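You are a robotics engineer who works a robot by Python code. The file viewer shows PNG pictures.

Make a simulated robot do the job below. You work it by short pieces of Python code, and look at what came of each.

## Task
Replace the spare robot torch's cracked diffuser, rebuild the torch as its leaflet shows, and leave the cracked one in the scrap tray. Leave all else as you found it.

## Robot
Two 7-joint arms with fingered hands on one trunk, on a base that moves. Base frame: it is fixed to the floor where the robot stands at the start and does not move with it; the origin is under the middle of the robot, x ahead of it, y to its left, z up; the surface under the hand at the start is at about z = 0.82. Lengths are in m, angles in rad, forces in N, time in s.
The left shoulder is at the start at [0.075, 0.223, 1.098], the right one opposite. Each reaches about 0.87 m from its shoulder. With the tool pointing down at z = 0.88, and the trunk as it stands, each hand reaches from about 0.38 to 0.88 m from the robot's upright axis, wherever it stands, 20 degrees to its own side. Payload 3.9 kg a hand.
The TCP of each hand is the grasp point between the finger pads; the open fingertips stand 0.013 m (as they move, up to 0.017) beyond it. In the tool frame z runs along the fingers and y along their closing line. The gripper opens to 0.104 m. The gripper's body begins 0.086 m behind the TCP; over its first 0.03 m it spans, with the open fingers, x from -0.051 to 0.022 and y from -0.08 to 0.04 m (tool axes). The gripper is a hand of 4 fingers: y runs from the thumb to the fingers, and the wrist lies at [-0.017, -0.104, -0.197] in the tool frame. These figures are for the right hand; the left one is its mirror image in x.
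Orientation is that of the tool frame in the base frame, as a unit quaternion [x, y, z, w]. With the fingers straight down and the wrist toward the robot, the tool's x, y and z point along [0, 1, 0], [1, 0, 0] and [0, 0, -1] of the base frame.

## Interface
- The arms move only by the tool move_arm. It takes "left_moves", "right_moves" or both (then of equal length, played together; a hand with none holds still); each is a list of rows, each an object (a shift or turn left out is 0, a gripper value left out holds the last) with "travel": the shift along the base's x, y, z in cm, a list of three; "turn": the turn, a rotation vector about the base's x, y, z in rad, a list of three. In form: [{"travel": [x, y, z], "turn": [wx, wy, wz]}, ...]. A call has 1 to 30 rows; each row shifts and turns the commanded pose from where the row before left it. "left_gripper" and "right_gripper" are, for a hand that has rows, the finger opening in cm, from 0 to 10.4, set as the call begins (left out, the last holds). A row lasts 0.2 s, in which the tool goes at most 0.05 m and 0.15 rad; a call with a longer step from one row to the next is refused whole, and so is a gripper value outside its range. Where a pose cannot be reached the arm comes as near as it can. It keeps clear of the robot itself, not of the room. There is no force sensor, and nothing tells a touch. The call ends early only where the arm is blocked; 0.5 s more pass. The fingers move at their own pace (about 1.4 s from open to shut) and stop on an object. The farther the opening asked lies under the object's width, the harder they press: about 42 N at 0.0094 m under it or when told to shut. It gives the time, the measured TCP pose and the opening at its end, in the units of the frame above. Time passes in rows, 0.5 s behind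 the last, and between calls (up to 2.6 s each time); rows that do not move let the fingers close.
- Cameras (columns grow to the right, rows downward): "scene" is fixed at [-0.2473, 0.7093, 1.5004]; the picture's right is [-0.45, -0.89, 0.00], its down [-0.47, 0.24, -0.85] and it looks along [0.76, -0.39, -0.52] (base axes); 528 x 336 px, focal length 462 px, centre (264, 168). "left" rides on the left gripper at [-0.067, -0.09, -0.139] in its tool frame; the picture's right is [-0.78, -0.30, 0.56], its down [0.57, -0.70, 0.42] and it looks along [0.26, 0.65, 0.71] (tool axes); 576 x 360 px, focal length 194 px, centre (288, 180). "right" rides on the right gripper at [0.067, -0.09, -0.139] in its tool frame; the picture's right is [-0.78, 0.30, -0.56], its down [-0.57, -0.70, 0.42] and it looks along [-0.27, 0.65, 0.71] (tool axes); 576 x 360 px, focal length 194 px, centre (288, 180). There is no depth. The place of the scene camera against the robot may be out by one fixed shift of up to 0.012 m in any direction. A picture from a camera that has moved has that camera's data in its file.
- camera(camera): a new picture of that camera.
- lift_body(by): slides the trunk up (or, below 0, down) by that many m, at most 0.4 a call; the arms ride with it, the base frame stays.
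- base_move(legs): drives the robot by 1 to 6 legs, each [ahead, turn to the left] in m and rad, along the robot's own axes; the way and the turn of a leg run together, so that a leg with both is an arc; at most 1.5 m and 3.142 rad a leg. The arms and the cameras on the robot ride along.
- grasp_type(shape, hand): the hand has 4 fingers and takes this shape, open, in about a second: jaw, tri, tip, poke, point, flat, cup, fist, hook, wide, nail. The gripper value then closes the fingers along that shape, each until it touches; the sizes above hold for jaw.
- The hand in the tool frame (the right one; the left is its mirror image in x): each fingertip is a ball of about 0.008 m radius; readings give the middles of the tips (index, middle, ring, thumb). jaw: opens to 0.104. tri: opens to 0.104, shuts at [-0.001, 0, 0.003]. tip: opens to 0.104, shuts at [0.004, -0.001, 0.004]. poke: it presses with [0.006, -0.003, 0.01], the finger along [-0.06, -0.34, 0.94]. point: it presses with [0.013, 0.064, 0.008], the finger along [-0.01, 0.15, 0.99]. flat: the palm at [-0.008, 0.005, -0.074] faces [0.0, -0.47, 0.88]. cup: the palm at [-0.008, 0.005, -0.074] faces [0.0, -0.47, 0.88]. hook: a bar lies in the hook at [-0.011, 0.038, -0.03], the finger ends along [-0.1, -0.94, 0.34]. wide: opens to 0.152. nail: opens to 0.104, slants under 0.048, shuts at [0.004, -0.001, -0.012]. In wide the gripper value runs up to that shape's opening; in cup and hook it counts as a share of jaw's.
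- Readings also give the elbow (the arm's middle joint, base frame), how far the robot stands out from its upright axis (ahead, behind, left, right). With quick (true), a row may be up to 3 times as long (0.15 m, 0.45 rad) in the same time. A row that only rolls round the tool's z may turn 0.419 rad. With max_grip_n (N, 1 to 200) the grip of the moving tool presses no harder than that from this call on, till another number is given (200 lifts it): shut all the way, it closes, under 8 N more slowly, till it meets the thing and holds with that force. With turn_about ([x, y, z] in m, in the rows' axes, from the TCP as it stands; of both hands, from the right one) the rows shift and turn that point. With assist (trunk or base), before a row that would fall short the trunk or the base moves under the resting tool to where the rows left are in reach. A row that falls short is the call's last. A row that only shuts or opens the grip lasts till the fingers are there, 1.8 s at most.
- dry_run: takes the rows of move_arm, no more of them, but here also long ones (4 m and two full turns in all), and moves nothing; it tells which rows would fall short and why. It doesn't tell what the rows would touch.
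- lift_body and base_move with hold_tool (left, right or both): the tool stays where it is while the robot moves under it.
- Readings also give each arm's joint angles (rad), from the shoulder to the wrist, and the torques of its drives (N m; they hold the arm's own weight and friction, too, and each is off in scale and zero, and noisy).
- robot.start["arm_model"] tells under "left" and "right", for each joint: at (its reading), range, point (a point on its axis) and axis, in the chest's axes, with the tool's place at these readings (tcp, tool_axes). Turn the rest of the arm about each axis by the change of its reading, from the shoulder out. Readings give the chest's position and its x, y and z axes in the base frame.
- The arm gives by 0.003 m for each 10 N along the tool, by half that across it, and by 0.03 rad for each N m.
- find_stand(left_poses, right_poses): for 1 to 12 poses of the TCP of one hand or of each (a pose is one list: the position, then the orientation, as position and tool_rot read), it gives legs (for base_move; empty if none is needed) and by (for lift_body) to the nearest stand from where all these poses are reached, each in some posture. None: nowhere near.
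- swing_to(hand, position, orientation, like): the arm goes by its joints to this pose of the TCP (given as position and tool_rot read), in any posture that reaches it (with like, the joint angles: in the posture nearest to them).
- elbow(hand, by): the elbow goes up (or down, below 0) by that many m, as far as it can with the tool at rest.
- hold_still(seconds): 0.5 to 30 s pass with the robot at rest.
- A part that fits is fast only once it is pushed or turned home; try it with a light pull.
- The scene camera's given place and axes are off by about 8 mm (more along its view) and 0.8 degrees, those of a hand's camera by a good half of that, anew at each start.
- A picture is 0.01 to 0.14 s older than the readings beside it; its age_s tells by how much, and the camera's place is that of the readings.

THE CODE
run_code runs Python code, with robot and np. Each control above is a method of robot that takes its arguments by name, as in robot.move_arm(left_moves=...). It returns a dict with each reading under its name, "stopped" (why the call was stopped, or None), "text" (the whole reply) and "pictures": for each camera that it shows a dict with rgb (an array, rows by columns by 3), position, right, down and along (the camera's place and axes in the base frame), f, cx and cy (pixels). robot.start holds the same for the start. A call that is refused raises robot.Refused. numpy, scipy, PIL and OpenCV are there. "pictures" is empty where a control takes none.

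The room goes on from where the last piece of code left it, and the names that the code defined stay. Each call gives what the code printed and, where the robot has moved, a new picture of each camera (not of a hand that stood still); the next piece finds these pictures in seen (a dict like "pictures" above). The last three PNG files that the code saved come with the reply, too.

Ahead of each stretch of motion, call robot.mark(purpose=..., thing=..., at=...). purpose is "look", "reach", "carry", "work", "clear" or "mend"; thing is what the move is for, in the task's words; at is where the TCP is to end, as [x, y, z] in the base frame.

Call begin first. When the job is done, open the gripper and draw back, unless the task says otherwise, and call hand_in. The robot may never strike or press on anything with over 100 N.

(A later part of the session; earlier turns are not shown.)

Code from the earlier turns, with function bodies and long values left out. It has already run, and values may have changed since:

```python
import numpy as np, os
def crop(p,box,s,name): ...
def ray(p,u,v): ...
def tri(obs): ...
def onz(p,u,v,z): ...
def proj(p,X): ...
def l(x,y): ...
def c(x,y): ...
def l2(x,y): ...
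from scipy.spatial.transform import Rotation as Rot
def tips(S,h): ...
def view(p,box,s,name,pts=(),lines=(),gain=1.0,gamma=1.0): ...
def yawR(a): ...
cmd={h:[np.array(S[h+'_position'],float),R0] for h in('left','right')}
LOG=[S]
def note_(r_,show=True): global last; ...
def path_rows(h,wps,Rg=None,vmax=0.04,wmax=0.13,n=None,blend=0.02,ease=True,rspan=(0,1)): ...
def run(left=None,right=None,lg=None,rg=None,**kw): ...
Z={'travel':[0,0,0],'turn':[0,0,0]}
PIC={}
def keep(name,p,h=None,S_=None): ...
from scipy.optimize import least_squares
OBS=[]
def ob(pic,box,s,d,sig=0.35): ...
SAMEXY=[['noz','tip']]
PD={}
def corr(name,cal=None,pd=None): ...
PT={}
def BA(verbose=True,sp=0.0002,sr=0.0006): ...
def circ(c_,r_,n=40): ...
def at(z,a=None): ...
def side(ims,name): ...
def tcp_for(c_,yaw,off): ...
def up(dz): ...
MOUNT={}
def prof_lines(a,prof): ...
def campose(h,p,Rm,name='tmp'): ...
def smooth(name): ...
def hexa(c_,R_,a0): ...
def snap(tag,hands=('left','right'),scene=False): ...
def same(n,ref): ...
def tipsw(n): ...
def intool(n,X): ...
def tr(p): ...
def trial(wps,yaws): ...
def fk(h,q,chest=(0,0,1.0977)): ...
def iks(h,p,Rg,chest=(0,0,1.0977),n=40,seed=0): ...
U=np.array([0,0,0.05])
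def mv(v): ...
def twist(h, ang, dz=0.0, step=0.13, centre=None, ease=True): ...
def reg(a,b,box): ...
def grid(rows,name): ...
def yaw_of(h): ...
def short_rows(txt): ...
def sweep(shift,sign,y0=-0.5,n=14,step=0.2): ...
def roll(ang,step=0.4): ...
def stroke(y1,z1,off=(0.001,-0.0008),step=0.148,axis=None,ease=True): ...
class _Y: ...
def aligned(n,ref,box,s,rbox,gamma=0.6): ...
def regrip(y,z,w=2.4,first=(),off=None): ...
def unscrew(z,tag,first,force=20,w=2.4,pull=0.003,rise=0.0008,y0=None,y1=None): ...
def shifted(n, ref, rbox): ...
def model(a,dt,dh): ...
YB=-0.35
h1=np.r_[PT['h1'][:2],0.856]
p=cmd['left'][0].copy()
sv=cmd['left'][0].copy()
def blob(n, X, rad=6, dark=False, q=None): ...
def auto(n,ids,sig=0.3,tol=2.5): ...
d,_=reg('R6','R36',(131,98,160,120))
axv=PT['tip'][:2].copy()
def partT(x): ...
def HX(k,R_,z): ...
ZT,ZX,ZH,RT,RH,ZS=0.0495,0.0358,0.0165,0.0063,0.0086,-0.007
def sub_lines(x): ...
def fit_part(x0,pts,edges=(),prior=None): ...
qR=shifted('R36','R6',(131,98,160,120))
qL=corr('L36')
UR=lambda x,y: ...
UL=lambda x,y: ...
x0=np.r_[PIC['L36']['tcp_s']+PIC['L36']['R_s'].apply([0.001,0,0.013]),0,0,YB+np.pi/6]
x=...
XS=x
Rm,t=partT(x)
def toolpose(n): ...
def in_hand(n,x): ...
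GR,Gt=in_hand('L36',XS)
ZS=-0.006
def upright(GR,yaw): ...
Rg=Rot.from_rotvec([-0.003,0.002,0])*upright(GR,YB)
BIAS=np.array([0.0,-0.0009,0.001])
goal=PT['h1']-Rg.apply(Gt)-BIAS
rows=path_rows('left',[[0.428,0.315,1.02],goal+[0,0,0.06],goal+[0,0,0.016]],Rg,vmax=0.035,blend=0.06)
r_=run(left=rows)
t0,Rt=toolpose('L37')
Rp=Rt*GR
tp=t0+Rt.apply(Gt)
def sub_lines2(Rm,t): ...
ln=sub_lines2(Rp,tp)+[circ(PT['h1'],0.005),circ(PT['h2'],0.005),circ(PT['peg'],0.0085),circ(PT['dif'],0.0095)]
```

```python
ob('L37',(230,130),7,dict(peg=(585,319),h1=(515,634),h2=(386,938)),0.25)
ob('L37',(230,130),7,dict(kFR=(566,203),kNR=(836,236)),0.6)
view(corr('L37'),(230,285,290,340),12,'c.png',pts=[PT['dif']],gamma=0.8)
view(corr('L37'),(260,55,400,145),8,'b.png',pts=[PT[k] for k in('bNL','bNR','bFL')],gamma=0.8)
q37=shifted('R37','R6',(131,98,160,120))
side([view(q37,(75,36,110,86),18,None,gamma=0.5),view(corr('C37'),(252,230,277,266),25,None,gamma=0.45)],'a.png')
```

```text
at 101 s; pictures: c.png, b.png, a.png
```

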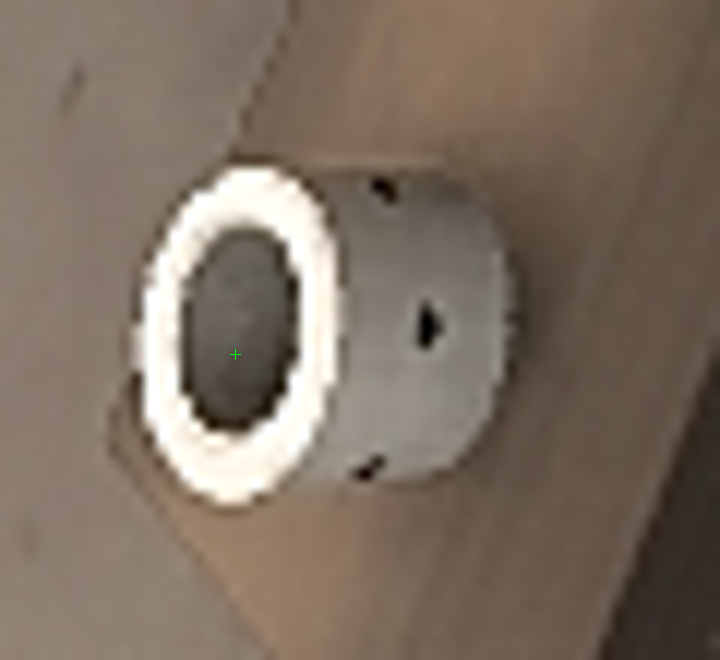

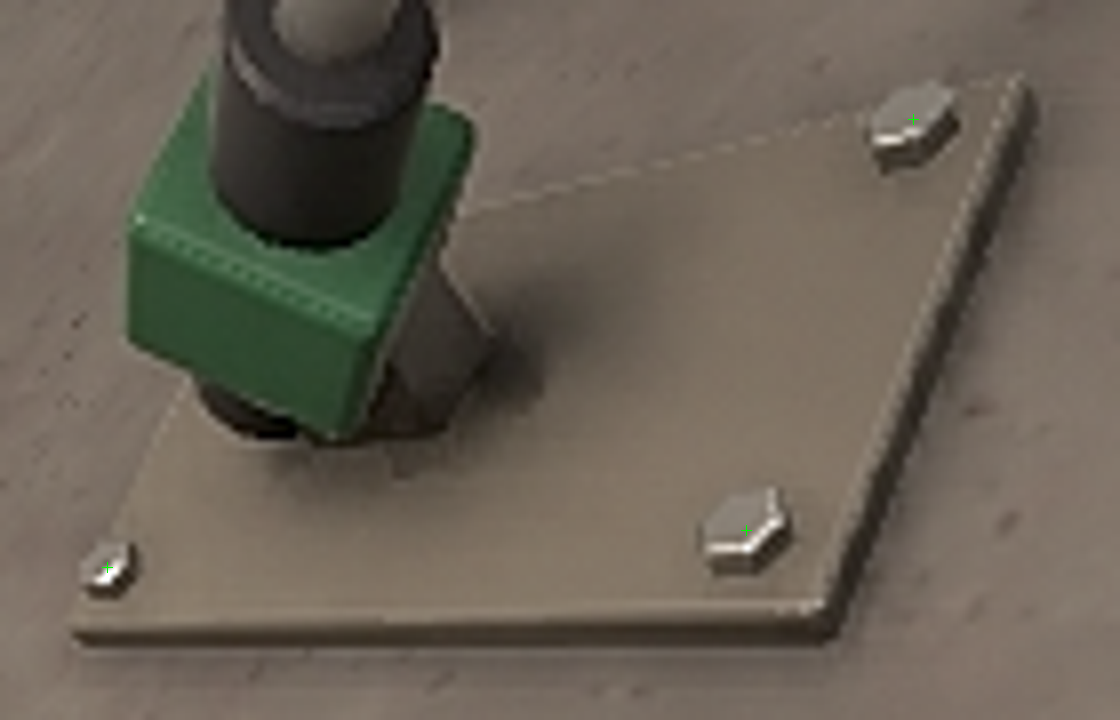

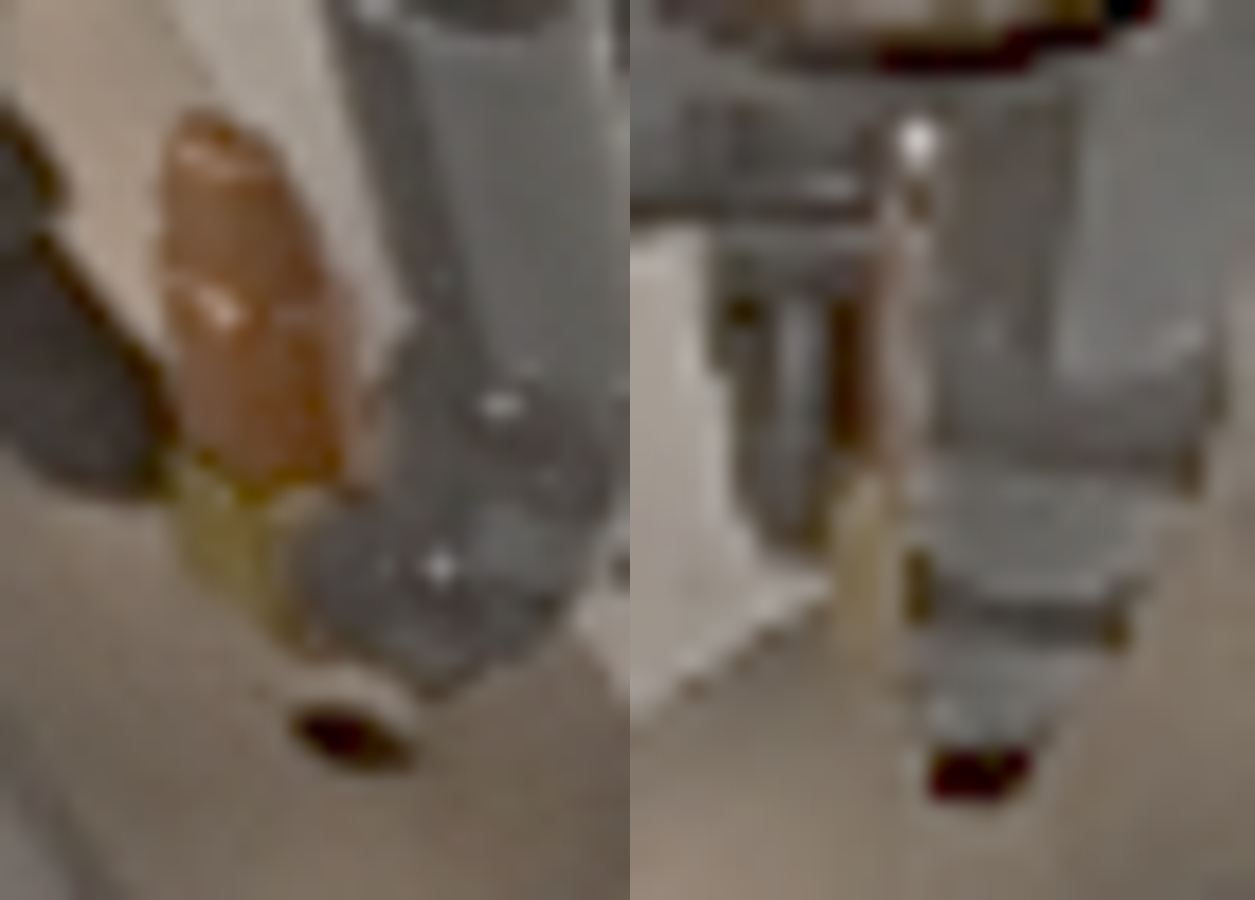

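```python
ob('L37',(230,285),12,dict(dif=(238,332)),0.25)
ob('L37',(260,55),8,dict(bNL=(741,522),bNR=(910,112),bFL=(106,565)),0.5)
BA(sp=0.0006,sr=0.0012)
print(PD['L37'],PD['L36'],PD['R6'])
def shifted2(n,ref,rbox): return shifted(n,ref,rbox)
q37=shifted('R37','R6',(95,80,135,118));qL=corr('L37');qC=corr('C37')
U2=lambda x,y:np.array([75+x/18,36+y/18]);U3=lambda x,y:np.array([252+(x-630)/25,230+y/25])
t0,Rt=toolpose('L37');tp=t0+Rt.apply(Gt)
x0=np.r_[tp,0,0,XS[5]]
x=fit_part(x0,[(q37,U2(222,140),[0,0,ZT]),(q37,U2(240,325),HX(4,RT,ZX)),(q37,U2(262,520),HX(4,RH,ZH)),(qL,UL(335,402),HX(3,RT,ZX))],
  [(qL,UL(548,450),HX(3,RH,ZH),HX(4,RH,ZH)),(qL,UL(662,500),HX(3,RH,0),HX(4,RH,0)),(qL,UL(610,428),HX(4,RH,0),HX(4,RH,ZH)),(qL,UL(440,352),HX(5,RT,ZX),HX(5,RT,ZH)),
   (q37,U2(172,520),HX(3,RH,0),HX(3,RH,ZH)),(q37,U2(235,610),HX(3,RH,0),HX(4,RH,0)),(qC,U3(835,570),HX(2,RH,0),HX(2,RH,ZH))],prior=[.005]*3+[.02]*2+[0.03])
Rm,t=partT(x);print(x,'stub end - hole',Rm.apply([0,0,ZS])+t-PT['h1'],'from hand',tp-PT['h1'])
ln=sub_lines(x)+[circ(PT['h1'],0.0045)]
side([view(qL,(255,190,320,240),9,None,lines=ln,gamma=0.5),view(q37,(75,36,110,86),14,None,lines=ln,gamma=0.5),view(qC,(252,230,277,266),20,None,lines=ln,gamma=0.45)],'a.png')
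```

```text
chi2 75.34289915577443 n 227
left [-0.0002  0.0026  0.001  -0.0019  0.0044  0.0026] +- [0.0008 0.0007 0.001  0.0017 0.0019 0.0017]
right [ 0.0024  0.0039  0.0053 -0.0039  0.005  -0.0001] +- [0.0008 0.0009 0.001  0.0021 0.0018 0.0017]
scene [0.0045 0.0036 0.0108 0.0137 0.0009 0.0125] +- [0.0037 0.004  0.0028 0.0042 0.0039 0.0023]
bFL [0.5679 0.296  0.8348] +- [0.8 0.7 1.3]
bFR [0.5927 0.224  0.8349] +- [0.8 0.7 1.3]
bNL [0.4336 0.2501 0.8348] +- [0.6 0.5 1.3]
bNR [0.4582 0.1781 0.8349] +- [0.6 0.5 1.3]
dif [0.369  0.4577 0.8597] +- [0.8 0.8 1.4]
h1 [0.398  0.3723 0.8402] +- [0.7 0.6 1.3]
h2 [0.3834 0.415  0.8402] +- [0.7 0.7 1.3]
kFL [0.3843 0.4888 0.8401] +- [1.  1.  1.4]
kFR [0.4438 0.3139 0.8401] +- [0.8 0.7 1.4]
kNL [0.3379 0.4721 0.8401] +- [0.9 1.  1.4]
kNR [0.3966 0.298  0.8401] +- [0.7 0.7 1.4]
leaf [0.549  0.3531 0.8254] +- [1.4 1.7 2.7]
noz [0.4515 0.2158 1.0464] +- [0.6 0.5 1.1]
pNL [0.4187 0.2553 0.8268] +- [0.7 0.8 1.8]
pNR [0.4503 0.1646 0.8268] +- [0.8 0.7 1.8]
peg [0.4127 0.3296 0.8532] +- [0.6 0.6 1.3]
spig [0.4515 0.2159 0.9934] +- [0.6 0.5 1.2]
tFL [0.6434 0.132  0.85  ] +- [2.5 1.5 3.8]
tFR [0.69   0.0128 0.8454] +- [3.4 2.6 4.4]
tNR [ 0.5976 -0.0172  0.8492] +- [2.3 2.6 3.9]
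tip [0.4516 0.2159 1.0435] +- [0.5 0.5 1.1]
[-0.0007  0.0004 -0.      0.0006  0.0004 -0.0001] [-0.      0.0003 -0.      0.0002  0.0006  0.0001] [-0.     -0.0001  0.0002 -0.      0.0001 -0.0003]
[ 2.5  2.1 -2.  -0.2 -1.4 -0.8  1.4  1.7  3.3  0.6  0.7 -0.9 -3.  -0.9
 -8.6  0.1  0.1 -0.   0.  -0.5 -0.7] sd [0.0003 0.0003 0.0002 0.0097 0.0079 0.0207]
[ 0.3981  0.3747  0.8554  0.0002 -0.0092  0.1201] stub end - hole [0.0001 0.0023 0.0092] from hand [-0.0006  0.002   0.0154]
at 101 s; pictures: a.png
```

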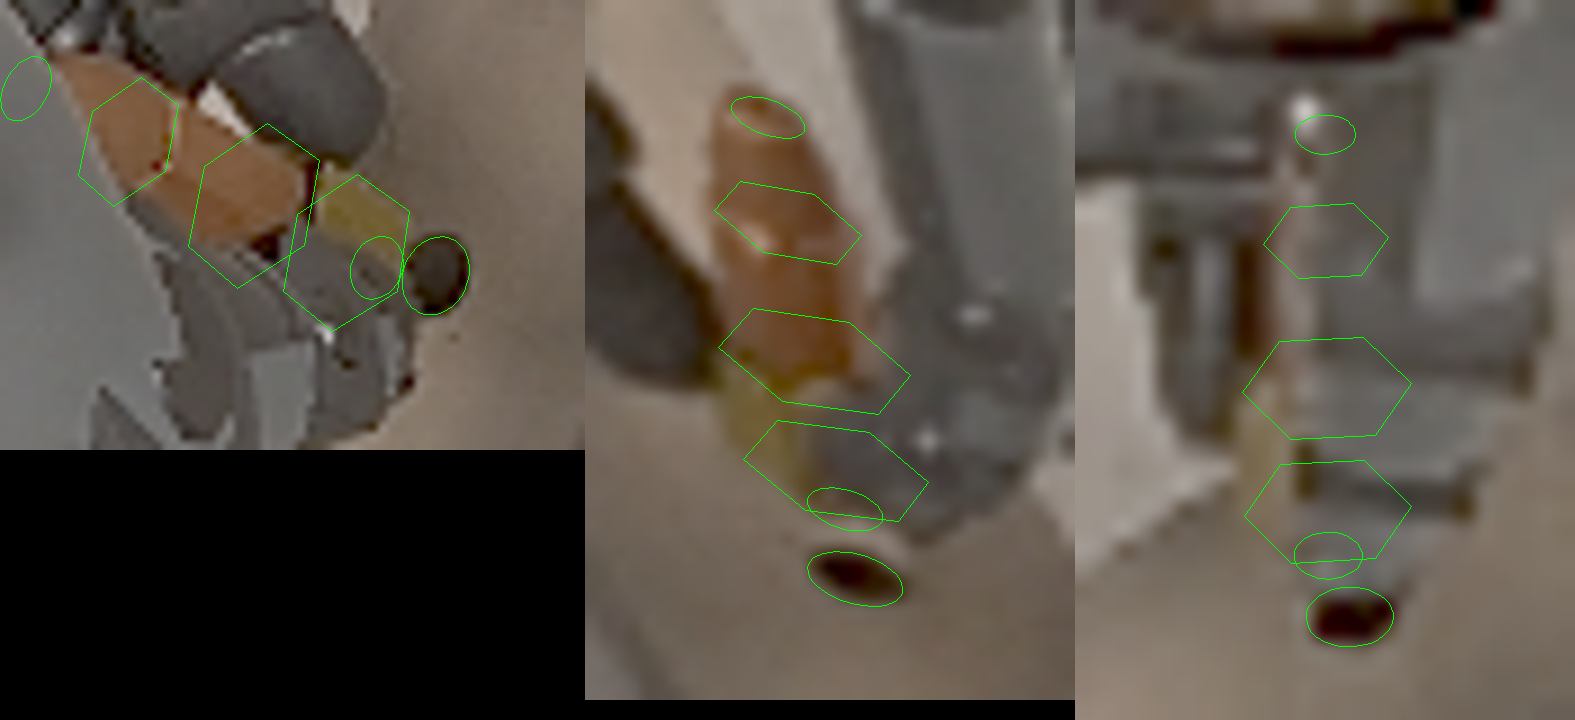

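```python
x=fit_part(x0,[(q37,U2(222,140),[0,0,ZT]),(q37,U2(240,325),HX(4,RT,ZX)),(q37,U2(262,520),HX(4,RH,ZH)),(qL,UL(335,402),HX(3,RT,ZX))],
  [(qL,UL(548,450),HX(3,RH,ZH),HX(4,RH,ZH)),(qL,UL(662,500),HX(3,RH,0),HX(4,RH,0)),(qL,UL(610,428),HX(4,RH,0),HX(4,RH,ZH)),(qL,UL(440,352),HX(5,RT,ZX),HX(5,RT,ZH)),
   (q37,U2(172,520),HX(3,RH,0),HX(3,RH,ZH)),(q37,U2(235,610),HX(3,RH,0),HX(4,RH,0)),(qC,U3(835,570),HX(1,RH,0),HX(1,RH,ZH))],prior=[.005]*3+[.02]*2+[0.03])
Rm,t=partT(x);e=Rm.apply([0,0,ZS])+t-PT['h1'];print(x,'stub end - hole',e)
ln=sub_lines(x)+[circ(PT['h1'],0.0045)]
side([view(qL,(255,190,320,240),9,None,lines=ln,gamma=0.5),view(q37,(75,36,110,86),14,None,lines=ln,gamma=0.5),view(qC,(252,230,277,266),20,None,lines=ln,gamma=0.45)],'a.png')
```

```text
[ 1.9  1.4 -2.  -0.5 -1.5 -0.9  1.9  0.3  2.9 -0.  -0.7 -1.  -2.  -1.5
 -1.4  0.   0.   0.  -0.2 -0.2  1. ] sd [0.0003 0.0002 0.0002 0.0095 0.0079 0.0213]
[ 0.3976  0.3744  0.8557 -0.0042 -0.0036  0.1696] stub end - hole [-0.0004  0.0021  0.0095]
at 101 s; pictures: a.png
```

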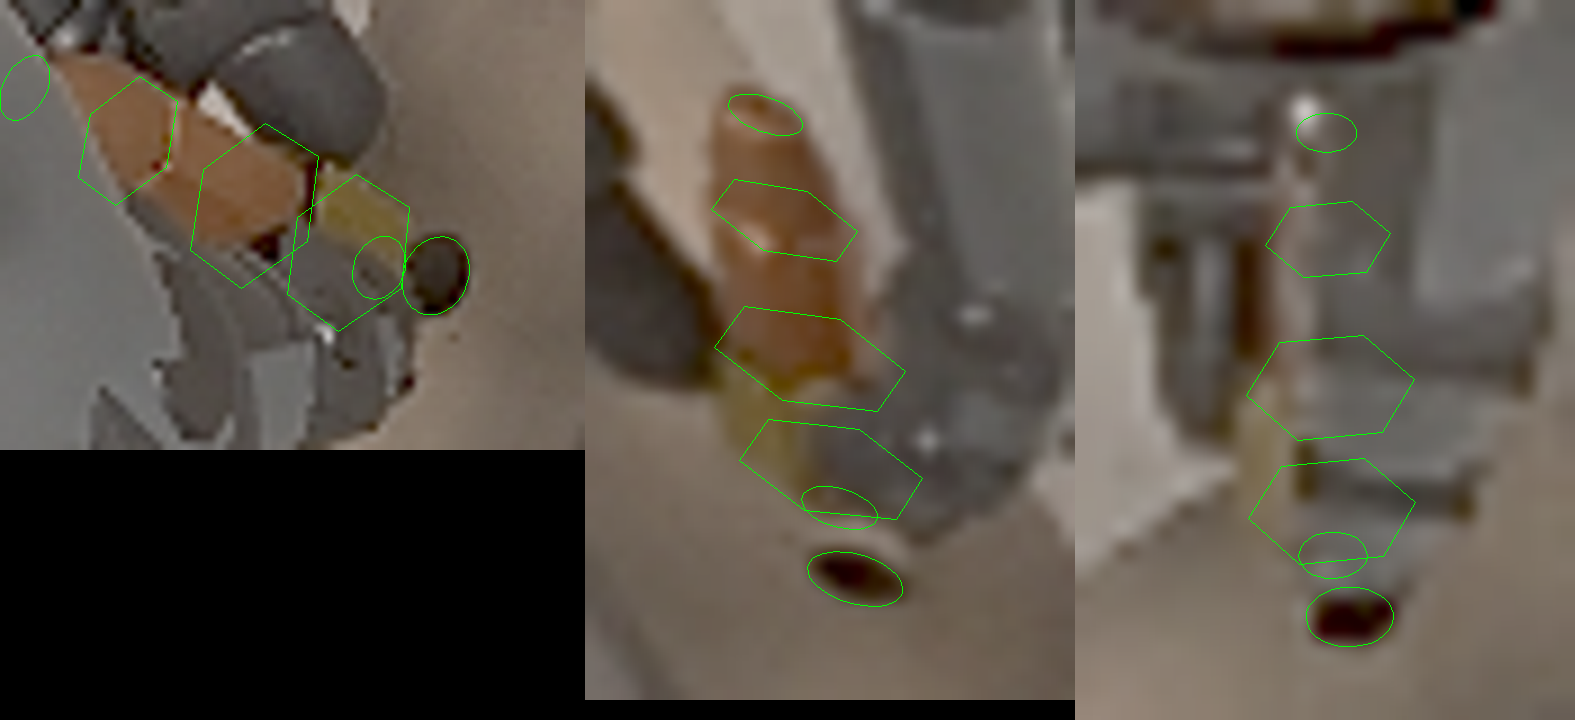

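```python
r_=run(left=[mv([0.0008,-0.002,-0.004]),up(-0.003),up(-0.003),up(-0.003)]);print(r_['left_fingertips'],r_['left_joint torques'],LOG[-2]['left_joint torques'])
snap('38',scene=True);same('R38','R6')
q38=shifted('R38','R6',(95,80,135,118))
side([view(corr('L38'),(255,180,325,245),9,None,gamma=0.5),view(q38,(75,36,110,86),14,None,lines=[circ(PT['h1'],0.0045)],gamma=0.5),view(corr('C38'),(252,230,277,266),20,None,gamma=0.45)],'a.png')
```

```text
# 51 t 102.0 stopped None pics []
  left [0.3949, 0.3716, 0.8586] err mm [-0.3 -0.3  1.5] rot [ 0.004 -0.    -0.01 ] w 0.0097 elbow [-0.0497, 0.4875, 1.0583]
  right [0.5191, -0.0004, 1.0838] err mm [-0.9 -0.4 -1.2] rot [-0.001 -0.002  0.   ] w 0.0141 elbow [0.3335, -0.3778, 1.1478]
[[-0.0075, 0.0118, 0.0042], [0.0118, 0.0104, 0.0025], [0.0304, -0.0049, -0.0641], [-0.0009, -0.0109, 0.0028]] [1.86, 6.11, 8.51, 1.33, -0.81, 0.84, -0.01] [1.71, 6.13, 8.68, 1.65, -0.98, 0.84, 0.11]
L38 tcp_s [0.3948 0.3719 0.8584] -cmd [-0.4 -0.   1.3] [ 0.0047  0.0004 -0.009 ]
R38 tcp_s [0.5193 0.0003 1.0838] -cmd [-0.7  0.3 -1.2] [ 0.     -0.0026 -0.    ]
at 102 s; pictures: scene, left, a.png
```

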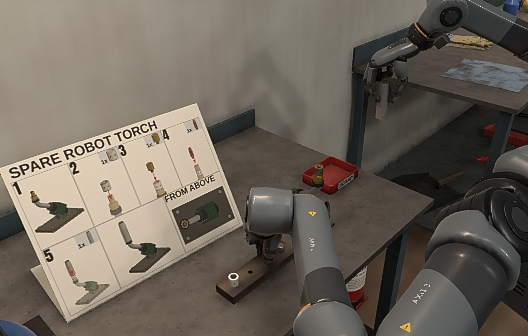

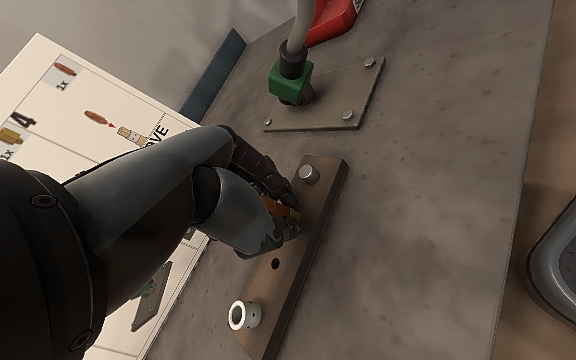

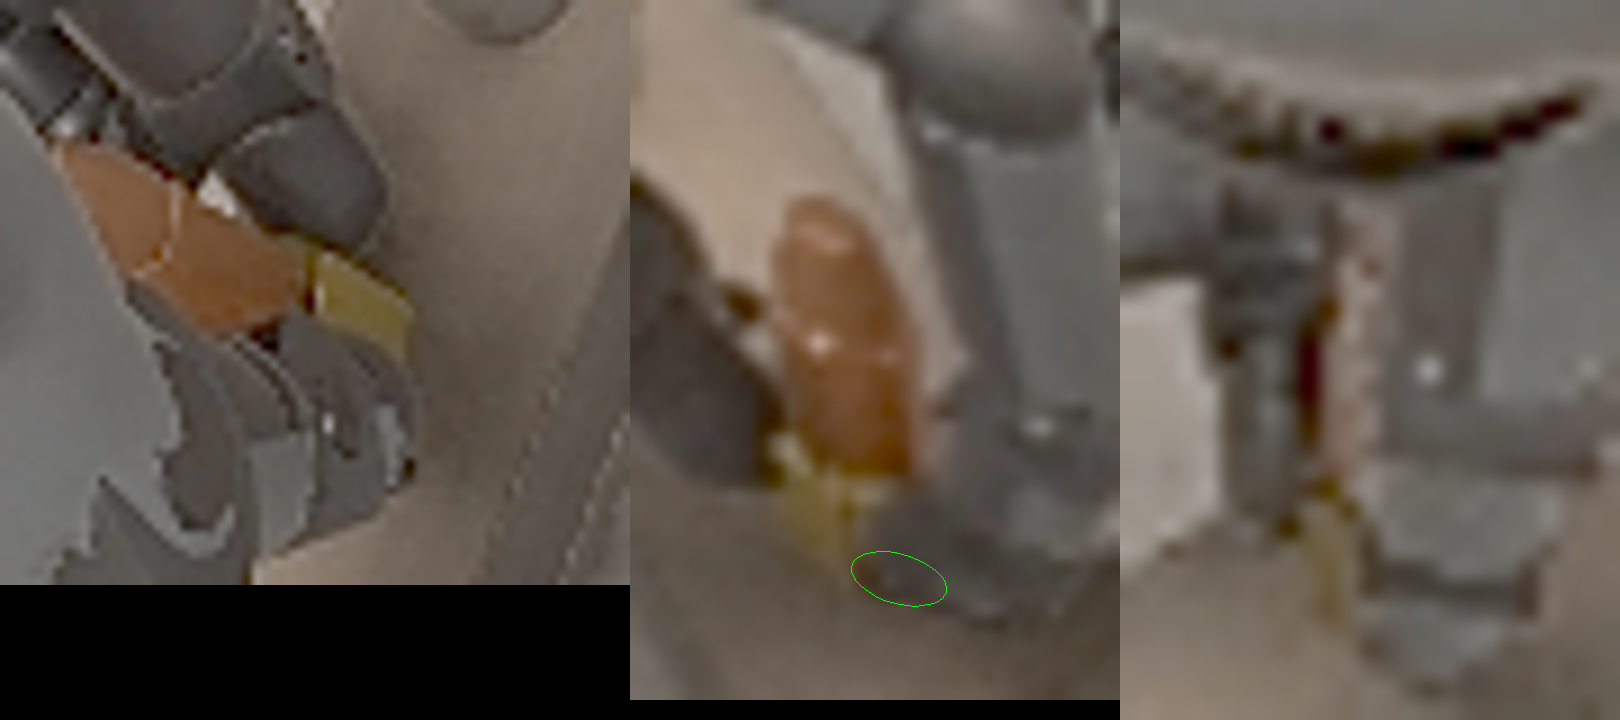

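```python
r_=run(left=[up(-0.002),up(-0.0016)]);print(r_['left_fingertips'],r_['left_joint torques'])
snap('39',scene=True);same('R39','R6')
q39=shifted('R39','R6',(95,80,135,118))
ln=sub_lines(np.r_[PT['h1'],0,0,0.17])
side([view(corr('L39'),(255,180,325,245),9,None,lines=ln,gamma=0.5),view(q39,(75,36,110,86),14,None,lines=ln,gamma=0.5),view(corr('C39'),(252,230,277,266),20,None,lines=ln,gamma=0.45)],'a.png')
```

```text
# 52 t 102.8 stopped None pics []
  left [0.3944, 0.3715, 0.854] err mm [-0.8 -0.4  0.5] rot [ 0.004 -0.    -0.01 ] w 0.0098 elbow [-0.0497, 0.4875, 1.0583]
  right [0.5189, -0.0005, 1.0839] err mm [-1.1 -0.5 -1.1] rot [-0.001 -0.002  0.   ] w 0.0141 elbow [0.3335, -0.3778, 1.1478]
[[-0.0075, 0.0118, 0.0042], [0.0118, 0.0104, 0.0025], [0.0304, -0.0049, -0.0641], [-0.0009, -0.0109, 0.0028]] [1.23, 6.1, 7.88, 1.56, -0.68, 0.6, 0.04]
L39 tcp_s [0.3948 0.3712 0.8547] -cmd [-0.4 -0.7  1.2] [ 0.0045 -0.001  -0.0101]
R39 tcp_s [0.5191 0.0002 1.0839] -cmd [-0.9  0.2 -1.1] [ 0.0001 -0.0027 -0.    ]
at 103 s; pictures: scene, left, a.png
```

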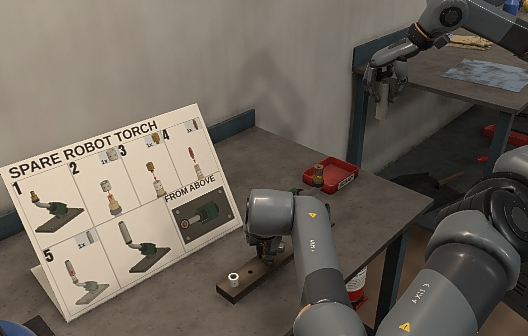

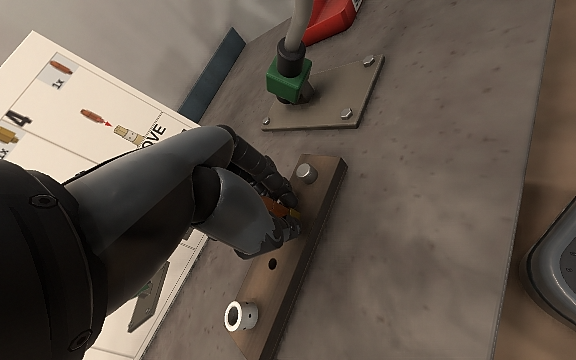

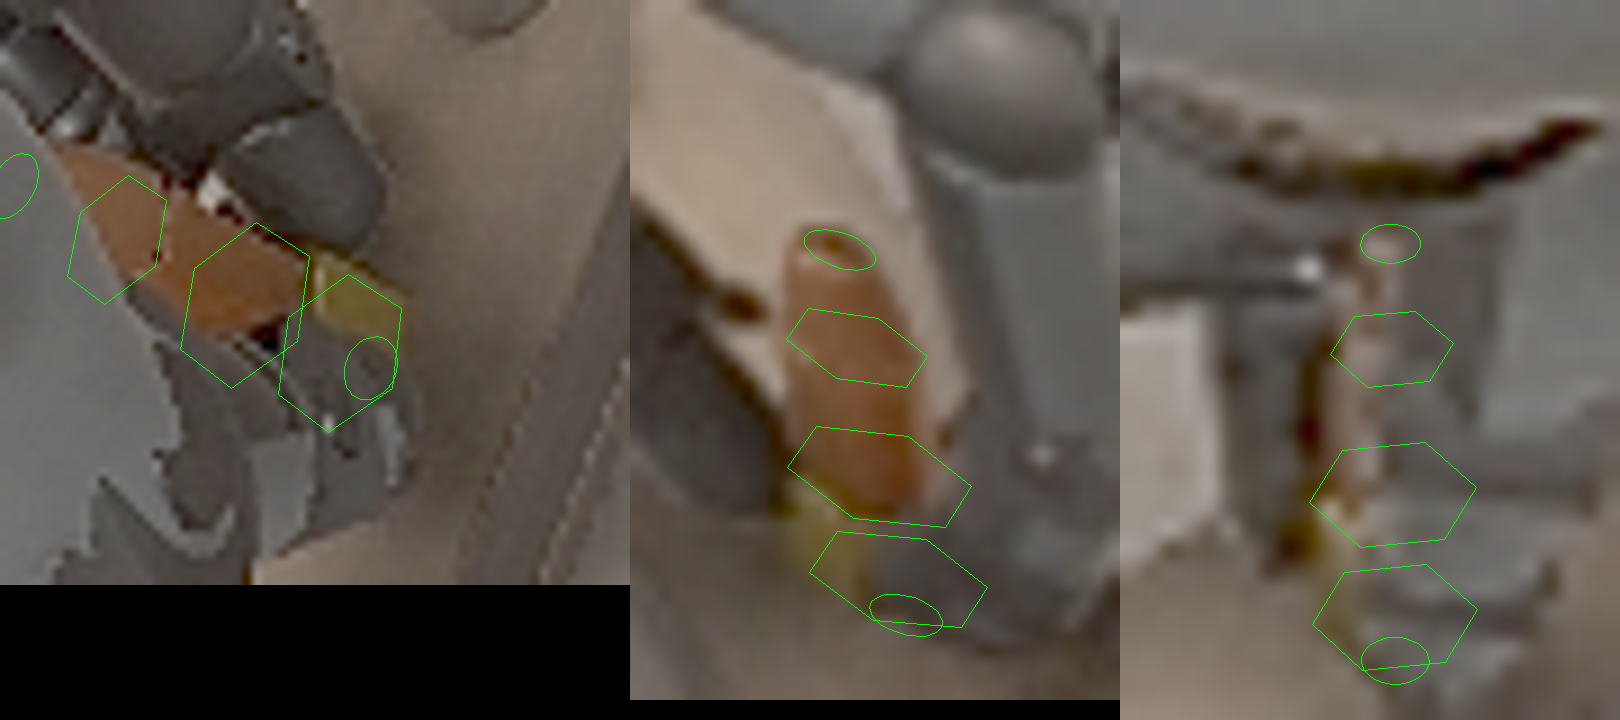

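```python
G_PARK=(cmd['left'][0].copy(),cmd['left'][1])
p=cmd['left'][0].copy()
for n,pts in(('R6',[(214,200),(252,180),(272,215),(247,250)]),('L7',[(356,140),(403,92),(451,106),(394,162)])):
    print(n,[onz(corr(n),*q,0.845) for q in pts])
for yt in(-0.35,-0.7,-1.0,-1.3):
  for yy in(-0.6,-1.0):
    print(yt,yy,trial([p+[0,0,0.06],[0.42,0.31,1.02],at(1.025),at(0.989),at(1.015),[0.53,0.15,0.97],[0.60,0.09,0.88],[0.61,0.085,0.842]],[YB,yt,yt,yt,yt,yy,yy,yy])[:130])
```

```text
R6 [array([0.5516, 0.0976, 0.845 ]), array([0.6494, 0.131 , 0.845 ]), array([0.6712, 0.0391, 0.845 ]), array([ 0.5889, -0.0145,  0.845 ])]
L7 [array([0.6418, 0.1296, 0.845 ]), array([0.6857, 0.0131, 0.845 ]), array([ 0.6018, -0.0174,  0.845 ]), array([0.5578, 0.0977, 0.845 ])]
-0.35 -0.6 left hand would fall short: row 7, 8 (row 7: joint 1, 2 at its end (1 is at the shoulder); short by 0.043 m and 0.0 rad; another p
-0.35 -1.0 left hand would fall short: row 7, 8 (row 7: joint 1, 2 at its end (1 is at the shoulder); short by 0.059 m and 0.0 rad; another p
-0.7 -0.6 every row is in reach
-0.7 -1.0 every row is in reach
-1.0 -0.6 every row is in reach
-1.0 -1.0 every row is in reach
-1.3 -0.6 every row is in reach
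-1.3 -1.0 every row is in reach
at 103 s; pictures: scene
```

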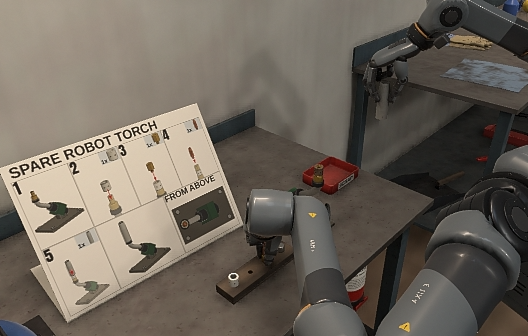

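```python
robot.mark(purpose='clear',thing='tip holder with its contact tip, left in the block',at=list(p+[0,0,0.06]))
r_=run(left=[up(0.0007),Z],lg=3.2);print(r_['left_fingertips'])
snap('40',scene=True);same('R40','R6')
q40=shifted('R40','R6',(95,80,135,118))
ln=sub_lines(np.r_[PT['h1'],0,0,0.17])
side([view(corr('L40'),(255,180,325,245),9,None,lines=ln,gamma=0.5),view(q40,(75,36,110,86),14,None,lines=ln,gamma=0.5),view(corr('C40'),(252,230,277,266),20,None,lines=ln,gamma=0.45)],'a.png')
```

```text
# 53 t 104.4 stopped None pics []
  left [0.3945, 0.3696, 0.8552] err mm [-0.7 -2.3  1. ] rot [ 0.004 -0.    -0.01 ] w 0.0327 elbow [-0.0497, 0.4875, 1.0583]
  right [0.519, -0.0004, 1.0838] err mm [-1.  -0.4 -1.2] rot [-0.001 -0.002  0.   ] w 0.0141 elbow [0.3335, -0.3778, 1.1478]
[[-0.0087, 0.0237, 0.004], [0.011, 0.0239, 0.0035], [0.0299, -0.007, -0.0536], [-0.0004, -0.0248, 0.0029]]
L40 tcp_s [0.3941 0.3703 0.8554] -cmd [-1.1 -1.6  1.3] [ 0.0052 -0.0006 -0.0097]
R40 tcp_s [0.5193 0.0002 1.0838] -cmd [-0.7  0.2 -1.2] [ 0.0001 -0.0026 -0.    ]
at 104 s; pictures: scene, left, a.png
```

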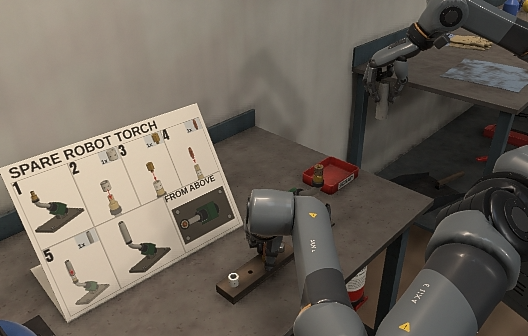

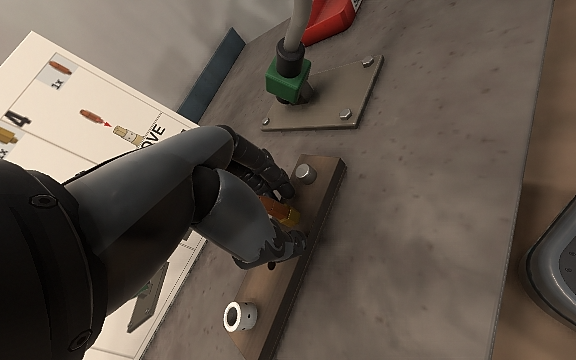

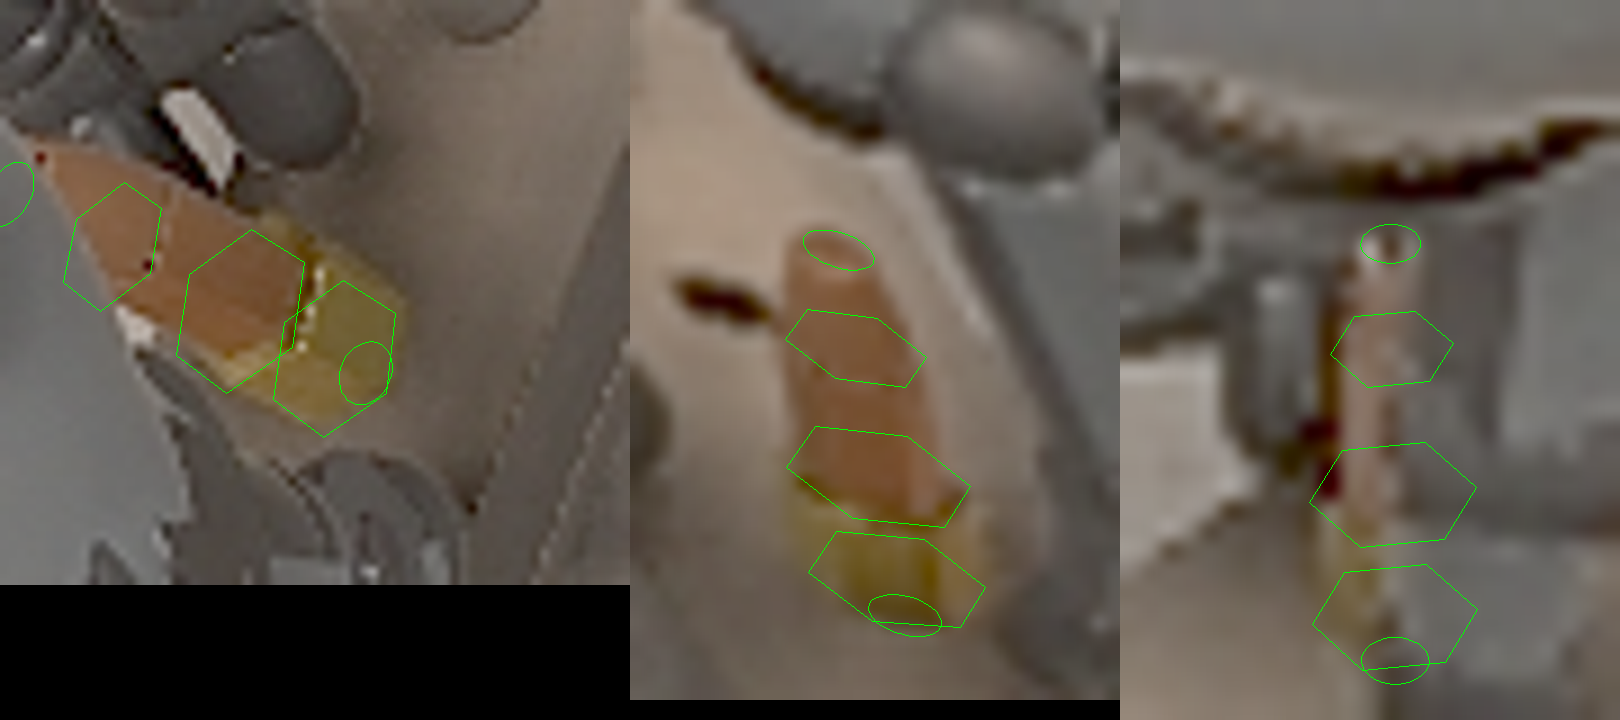

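```python
YD=-0.8;OFFD=(0.0012,0.0008);BIAS=np.array([0.0005,-0.0009,0.001])
g=tcp_for(at(0.9900,axv),YD,OFFD)-BIAS
robot.mark(purpose='reach',thing='cracked diffuser',at=list(g))
p=cmd['left'][0].copy()
rows=path_rows('left',[p+[0,0,0.10],[0.43,0.27,1.04],g+[0,0,0.045],g],yawR(YD),vmax=0.035,blend=[0.04,0.04,0.02],rspan=(0.2,0.8))
print(len(rows),robot.dry_run(left_moves=rows+[up(0.025),{'travel':[10,-4.5,-4],'turn':[0,0,-0.4]},{'travel':[7,-11.5,-13.5]}])['text'].split('\n')[0])
r_=run(left=rows);print(r_['left_fingertips'],r_['left_joint angles'])
snap('41',scene=True);same('R41','R6')
print(intool('L41',at(0.986,axv)))
ln=[circ(at(0.9935,axv),0.0093),circ(at(0.975,axv),0.0093)]
q41=shifted('R41','R6',(160,110,205,150))
TT=[list(t)+[0.007] for t in tipsw('L41')]
side([view(corr('L41'),(255,170,335,260),9,None,TT,lines=ln,gamma=0.6),view(q41,(110,50,190,130),10,None,TT,lines=ln,gamma=0.6)],'a.png')
view(q41,(45,20,125,110),10,'b.png',gamma=0.7)
```

```text
11 left hand would fall short: row 14 (row 14: joint 1, 2 at its end (1 is at the shoulder); short by 0.139 m and 0.0 rad; another posture of the arm reaches the last pose; with assist the robot looks for a place from which the rows are in reach)
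# 54 t 107.7 stopped None pics []
  left [0.4508, 0.216, 0.9903] err mm [ 1.1 -0.5  1.3] rot [ 0.006  0.    -0.005] w 0.0324 elbow [0.0918, 0.4887, 1.196]
  right [0.519, -0.0005, 1.0838] err mm [-1.  -0.5 -1.2] rot [-0.001 -0.002  0.   ] w 0.0141 elbow [0.3312, -0.3757, 1.1516]
[[-0.0087, 0.0237, 0.004], [0.011, 0.0239, 0.0035], [0.0299, -0.007, -0.0536], [-0.0004, -0.0248, 0.0029]] [-0.632, 1.911, 0.881, 2.346, 1.951, -0.862, 0.031]
L41 tcp_s [0.4501 0.216  0.9909] -cmd [ 0.4 -0.5  1.9] [ 0.0064 -0.0007 -0.0044]
R41 tcp_s [0.5193 0.0001 1.0838] -cmd [-0.7  0.1 -1.2] [ 0.0001 -0.0026 -0.    ]
[0.001  0.0011 0.0049]
at 108 s; pictures: scene, left, a.png, b.png
```

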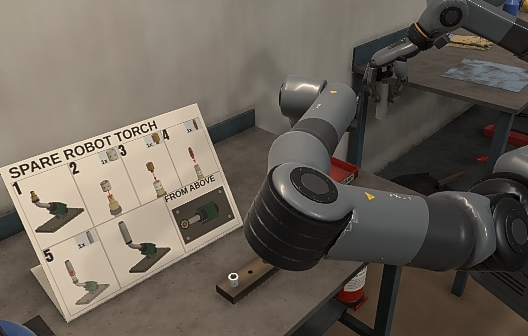

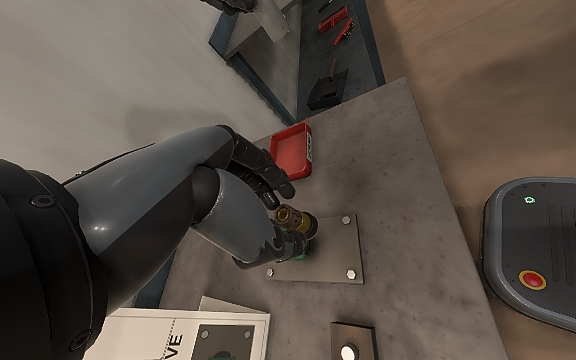

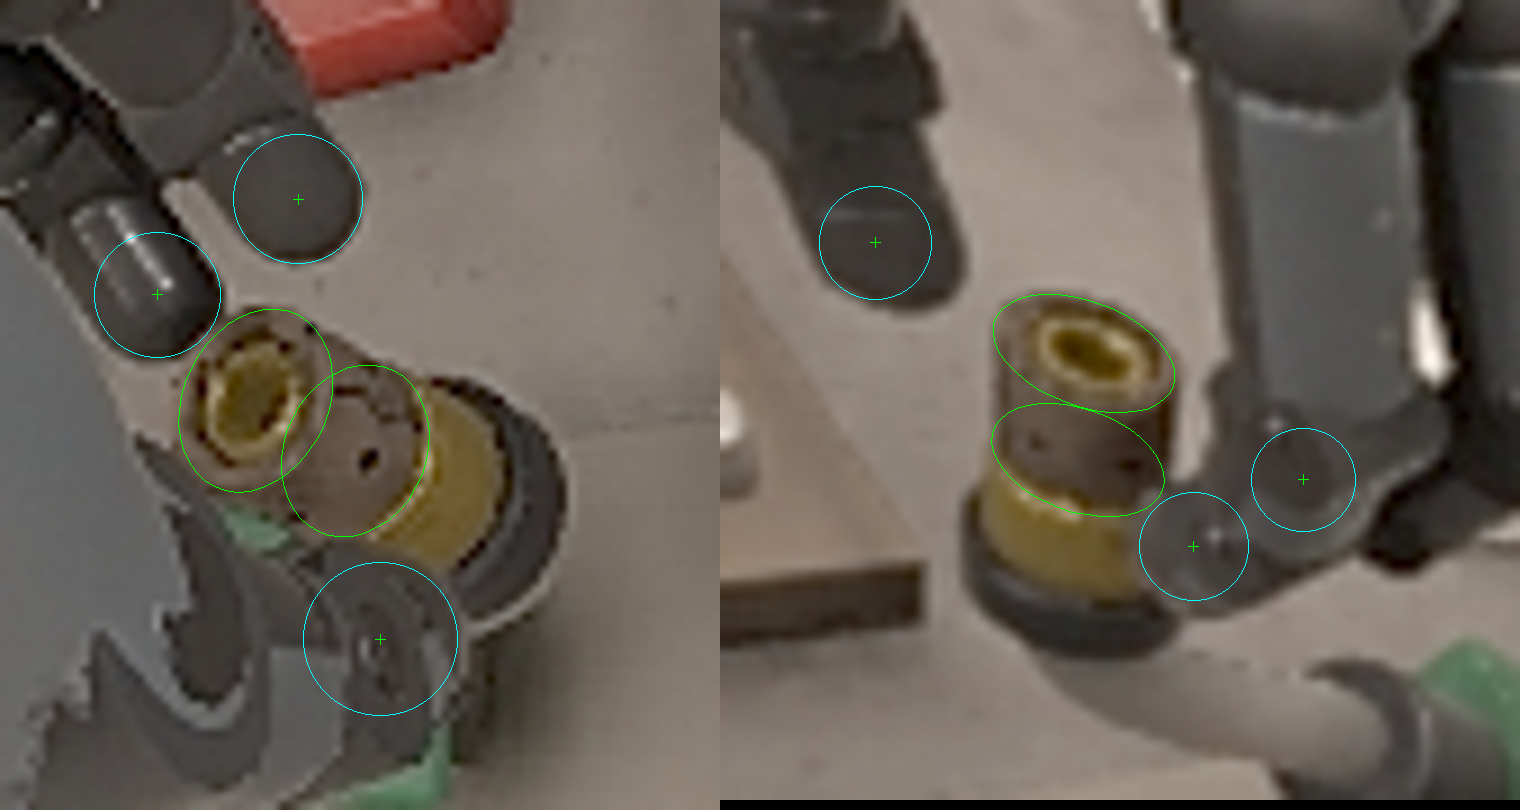

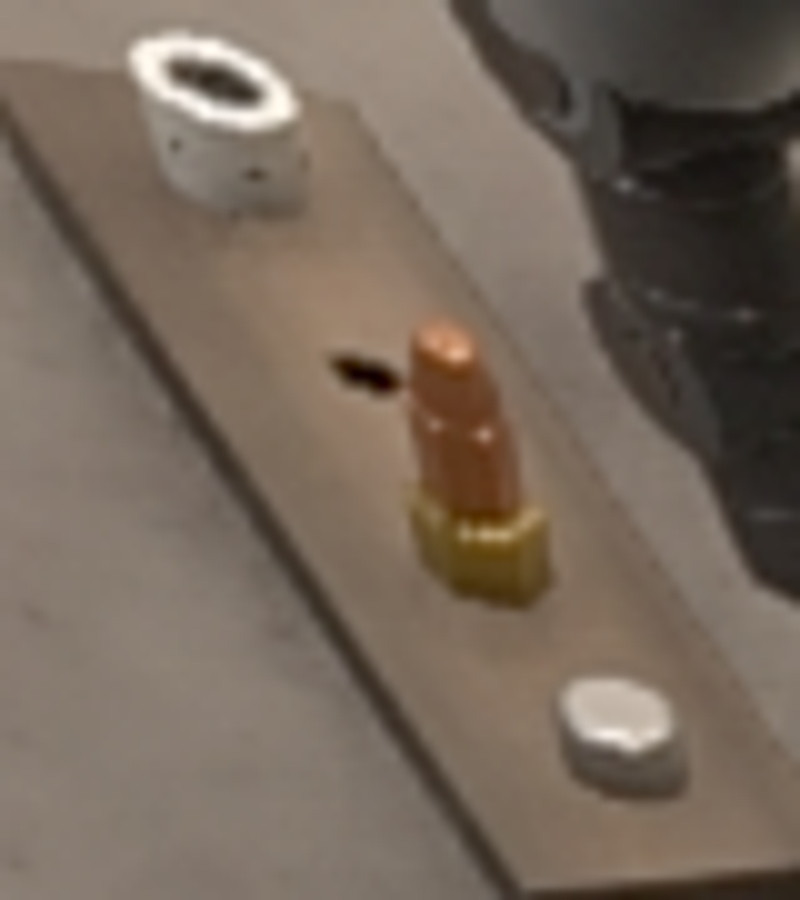

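```python
r_=run(left=[Z,Z],lg=0,max_grip_n=10);print(r_['left_fingertips'],r_['left_joint torques'])
snap('42');same('R42','R6')
G_DIF=(cmd['left'][0].copy(),cmd['left'][1])
robot.mark(purpose='work',thing='cracked diffuser: slide it off',at=list(G_DIF[0]+[0,0,0.028]))
r_=run(left=[up(0.002),up(0.003),up(0.003)]);print(r_['left_fingertips'],r_['left_joint torques'])
snap('43');same('R43','R6')
q=shifted('R43','R6',(160,110,205,150))
side([view(corr('L42'),(255,170,335,260),7,None,gamma=0.6),view(corr('L43'),(255,170,335,260),7,None,gamma=0.6),view(q,(120,50,180,130),8,None,gamma=0.6)],'a.png')
```

```text
# 55 t 109.2 stopped None pics []
  left [0.4512, 0.2162, 0.9899] err mm [ 1.5 -0.3  0.9] rot [ 0.006  0.    -0.005] w 0.0137 elbow [0.0918, 0.4887, 1.196]
  right [0.519, -0.0004, 1.0838] err mm [-1.  -0.4 -1.2] rot [-0.001 -0.002  0.   ] w 0.0141 elbow [0.3312, -0.3757, 1.1516]
[[-0.0081, 0.0135, 0.0041], [0.0111, 0.0133, 0.0031], [0.0296, -0.007, -0.0557], [-0.0006, -0.0146, 0.0019]] [6.07, 4.28, 8.37, -3.77, -0.79, 0.64, 0.04]
L42 tcp_s [0.4506 0.2162 0.9905] -cmd [ 0.9 -0.4  1.5] [ 0.0063 -0.0006 -0.0044]
R42 tcp_s [0.5193 0.0002 1.0838] -cmd [-0.7  0.2 -1.2] [ 0.0001 -0.0026 -0.0001]
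# 56 t 110.1 stopped None pics []
  left [0.4514, 0.2163, 0.9968] err mm [ 1.7 -0.2 -0.2] rot [ 0.004 -0.    -0.004] w 0.0112 elbow [0.0955, 0.4919, 1.1945]
  right [0.5194, -0.0007, 1.0836] err mm [-0.6 -0.7 -1.4] rot [-0.001 -0.002  0.   ] w 0.0141 elbow [0.3312, -0.3757, 1.1516]
[[-0.0083, 0.0144, 0.0044], [0.0111, 0.0133, 0.0031], [0.0301, -0.0073, -0.0634], [0.0, -0.0157, 0.0027]] [6.84, 4.52, 8.88, -4.15, -0.71, 0.29, -0.02]
L43 tcp_s [0.45   0.2171 0.9969] -cmd [ 0.3  0.5 -0.1] [ 0.0049 -0.0011 -0.0041]
R43 tcp_s [ 0.5197 -0.0001  1.0836] -cmd [-0.3 -0.1 -1.4] [ 0.0002 -0.0024 -0.0001]
at 110 s; pictures: scene, left, a.png
```

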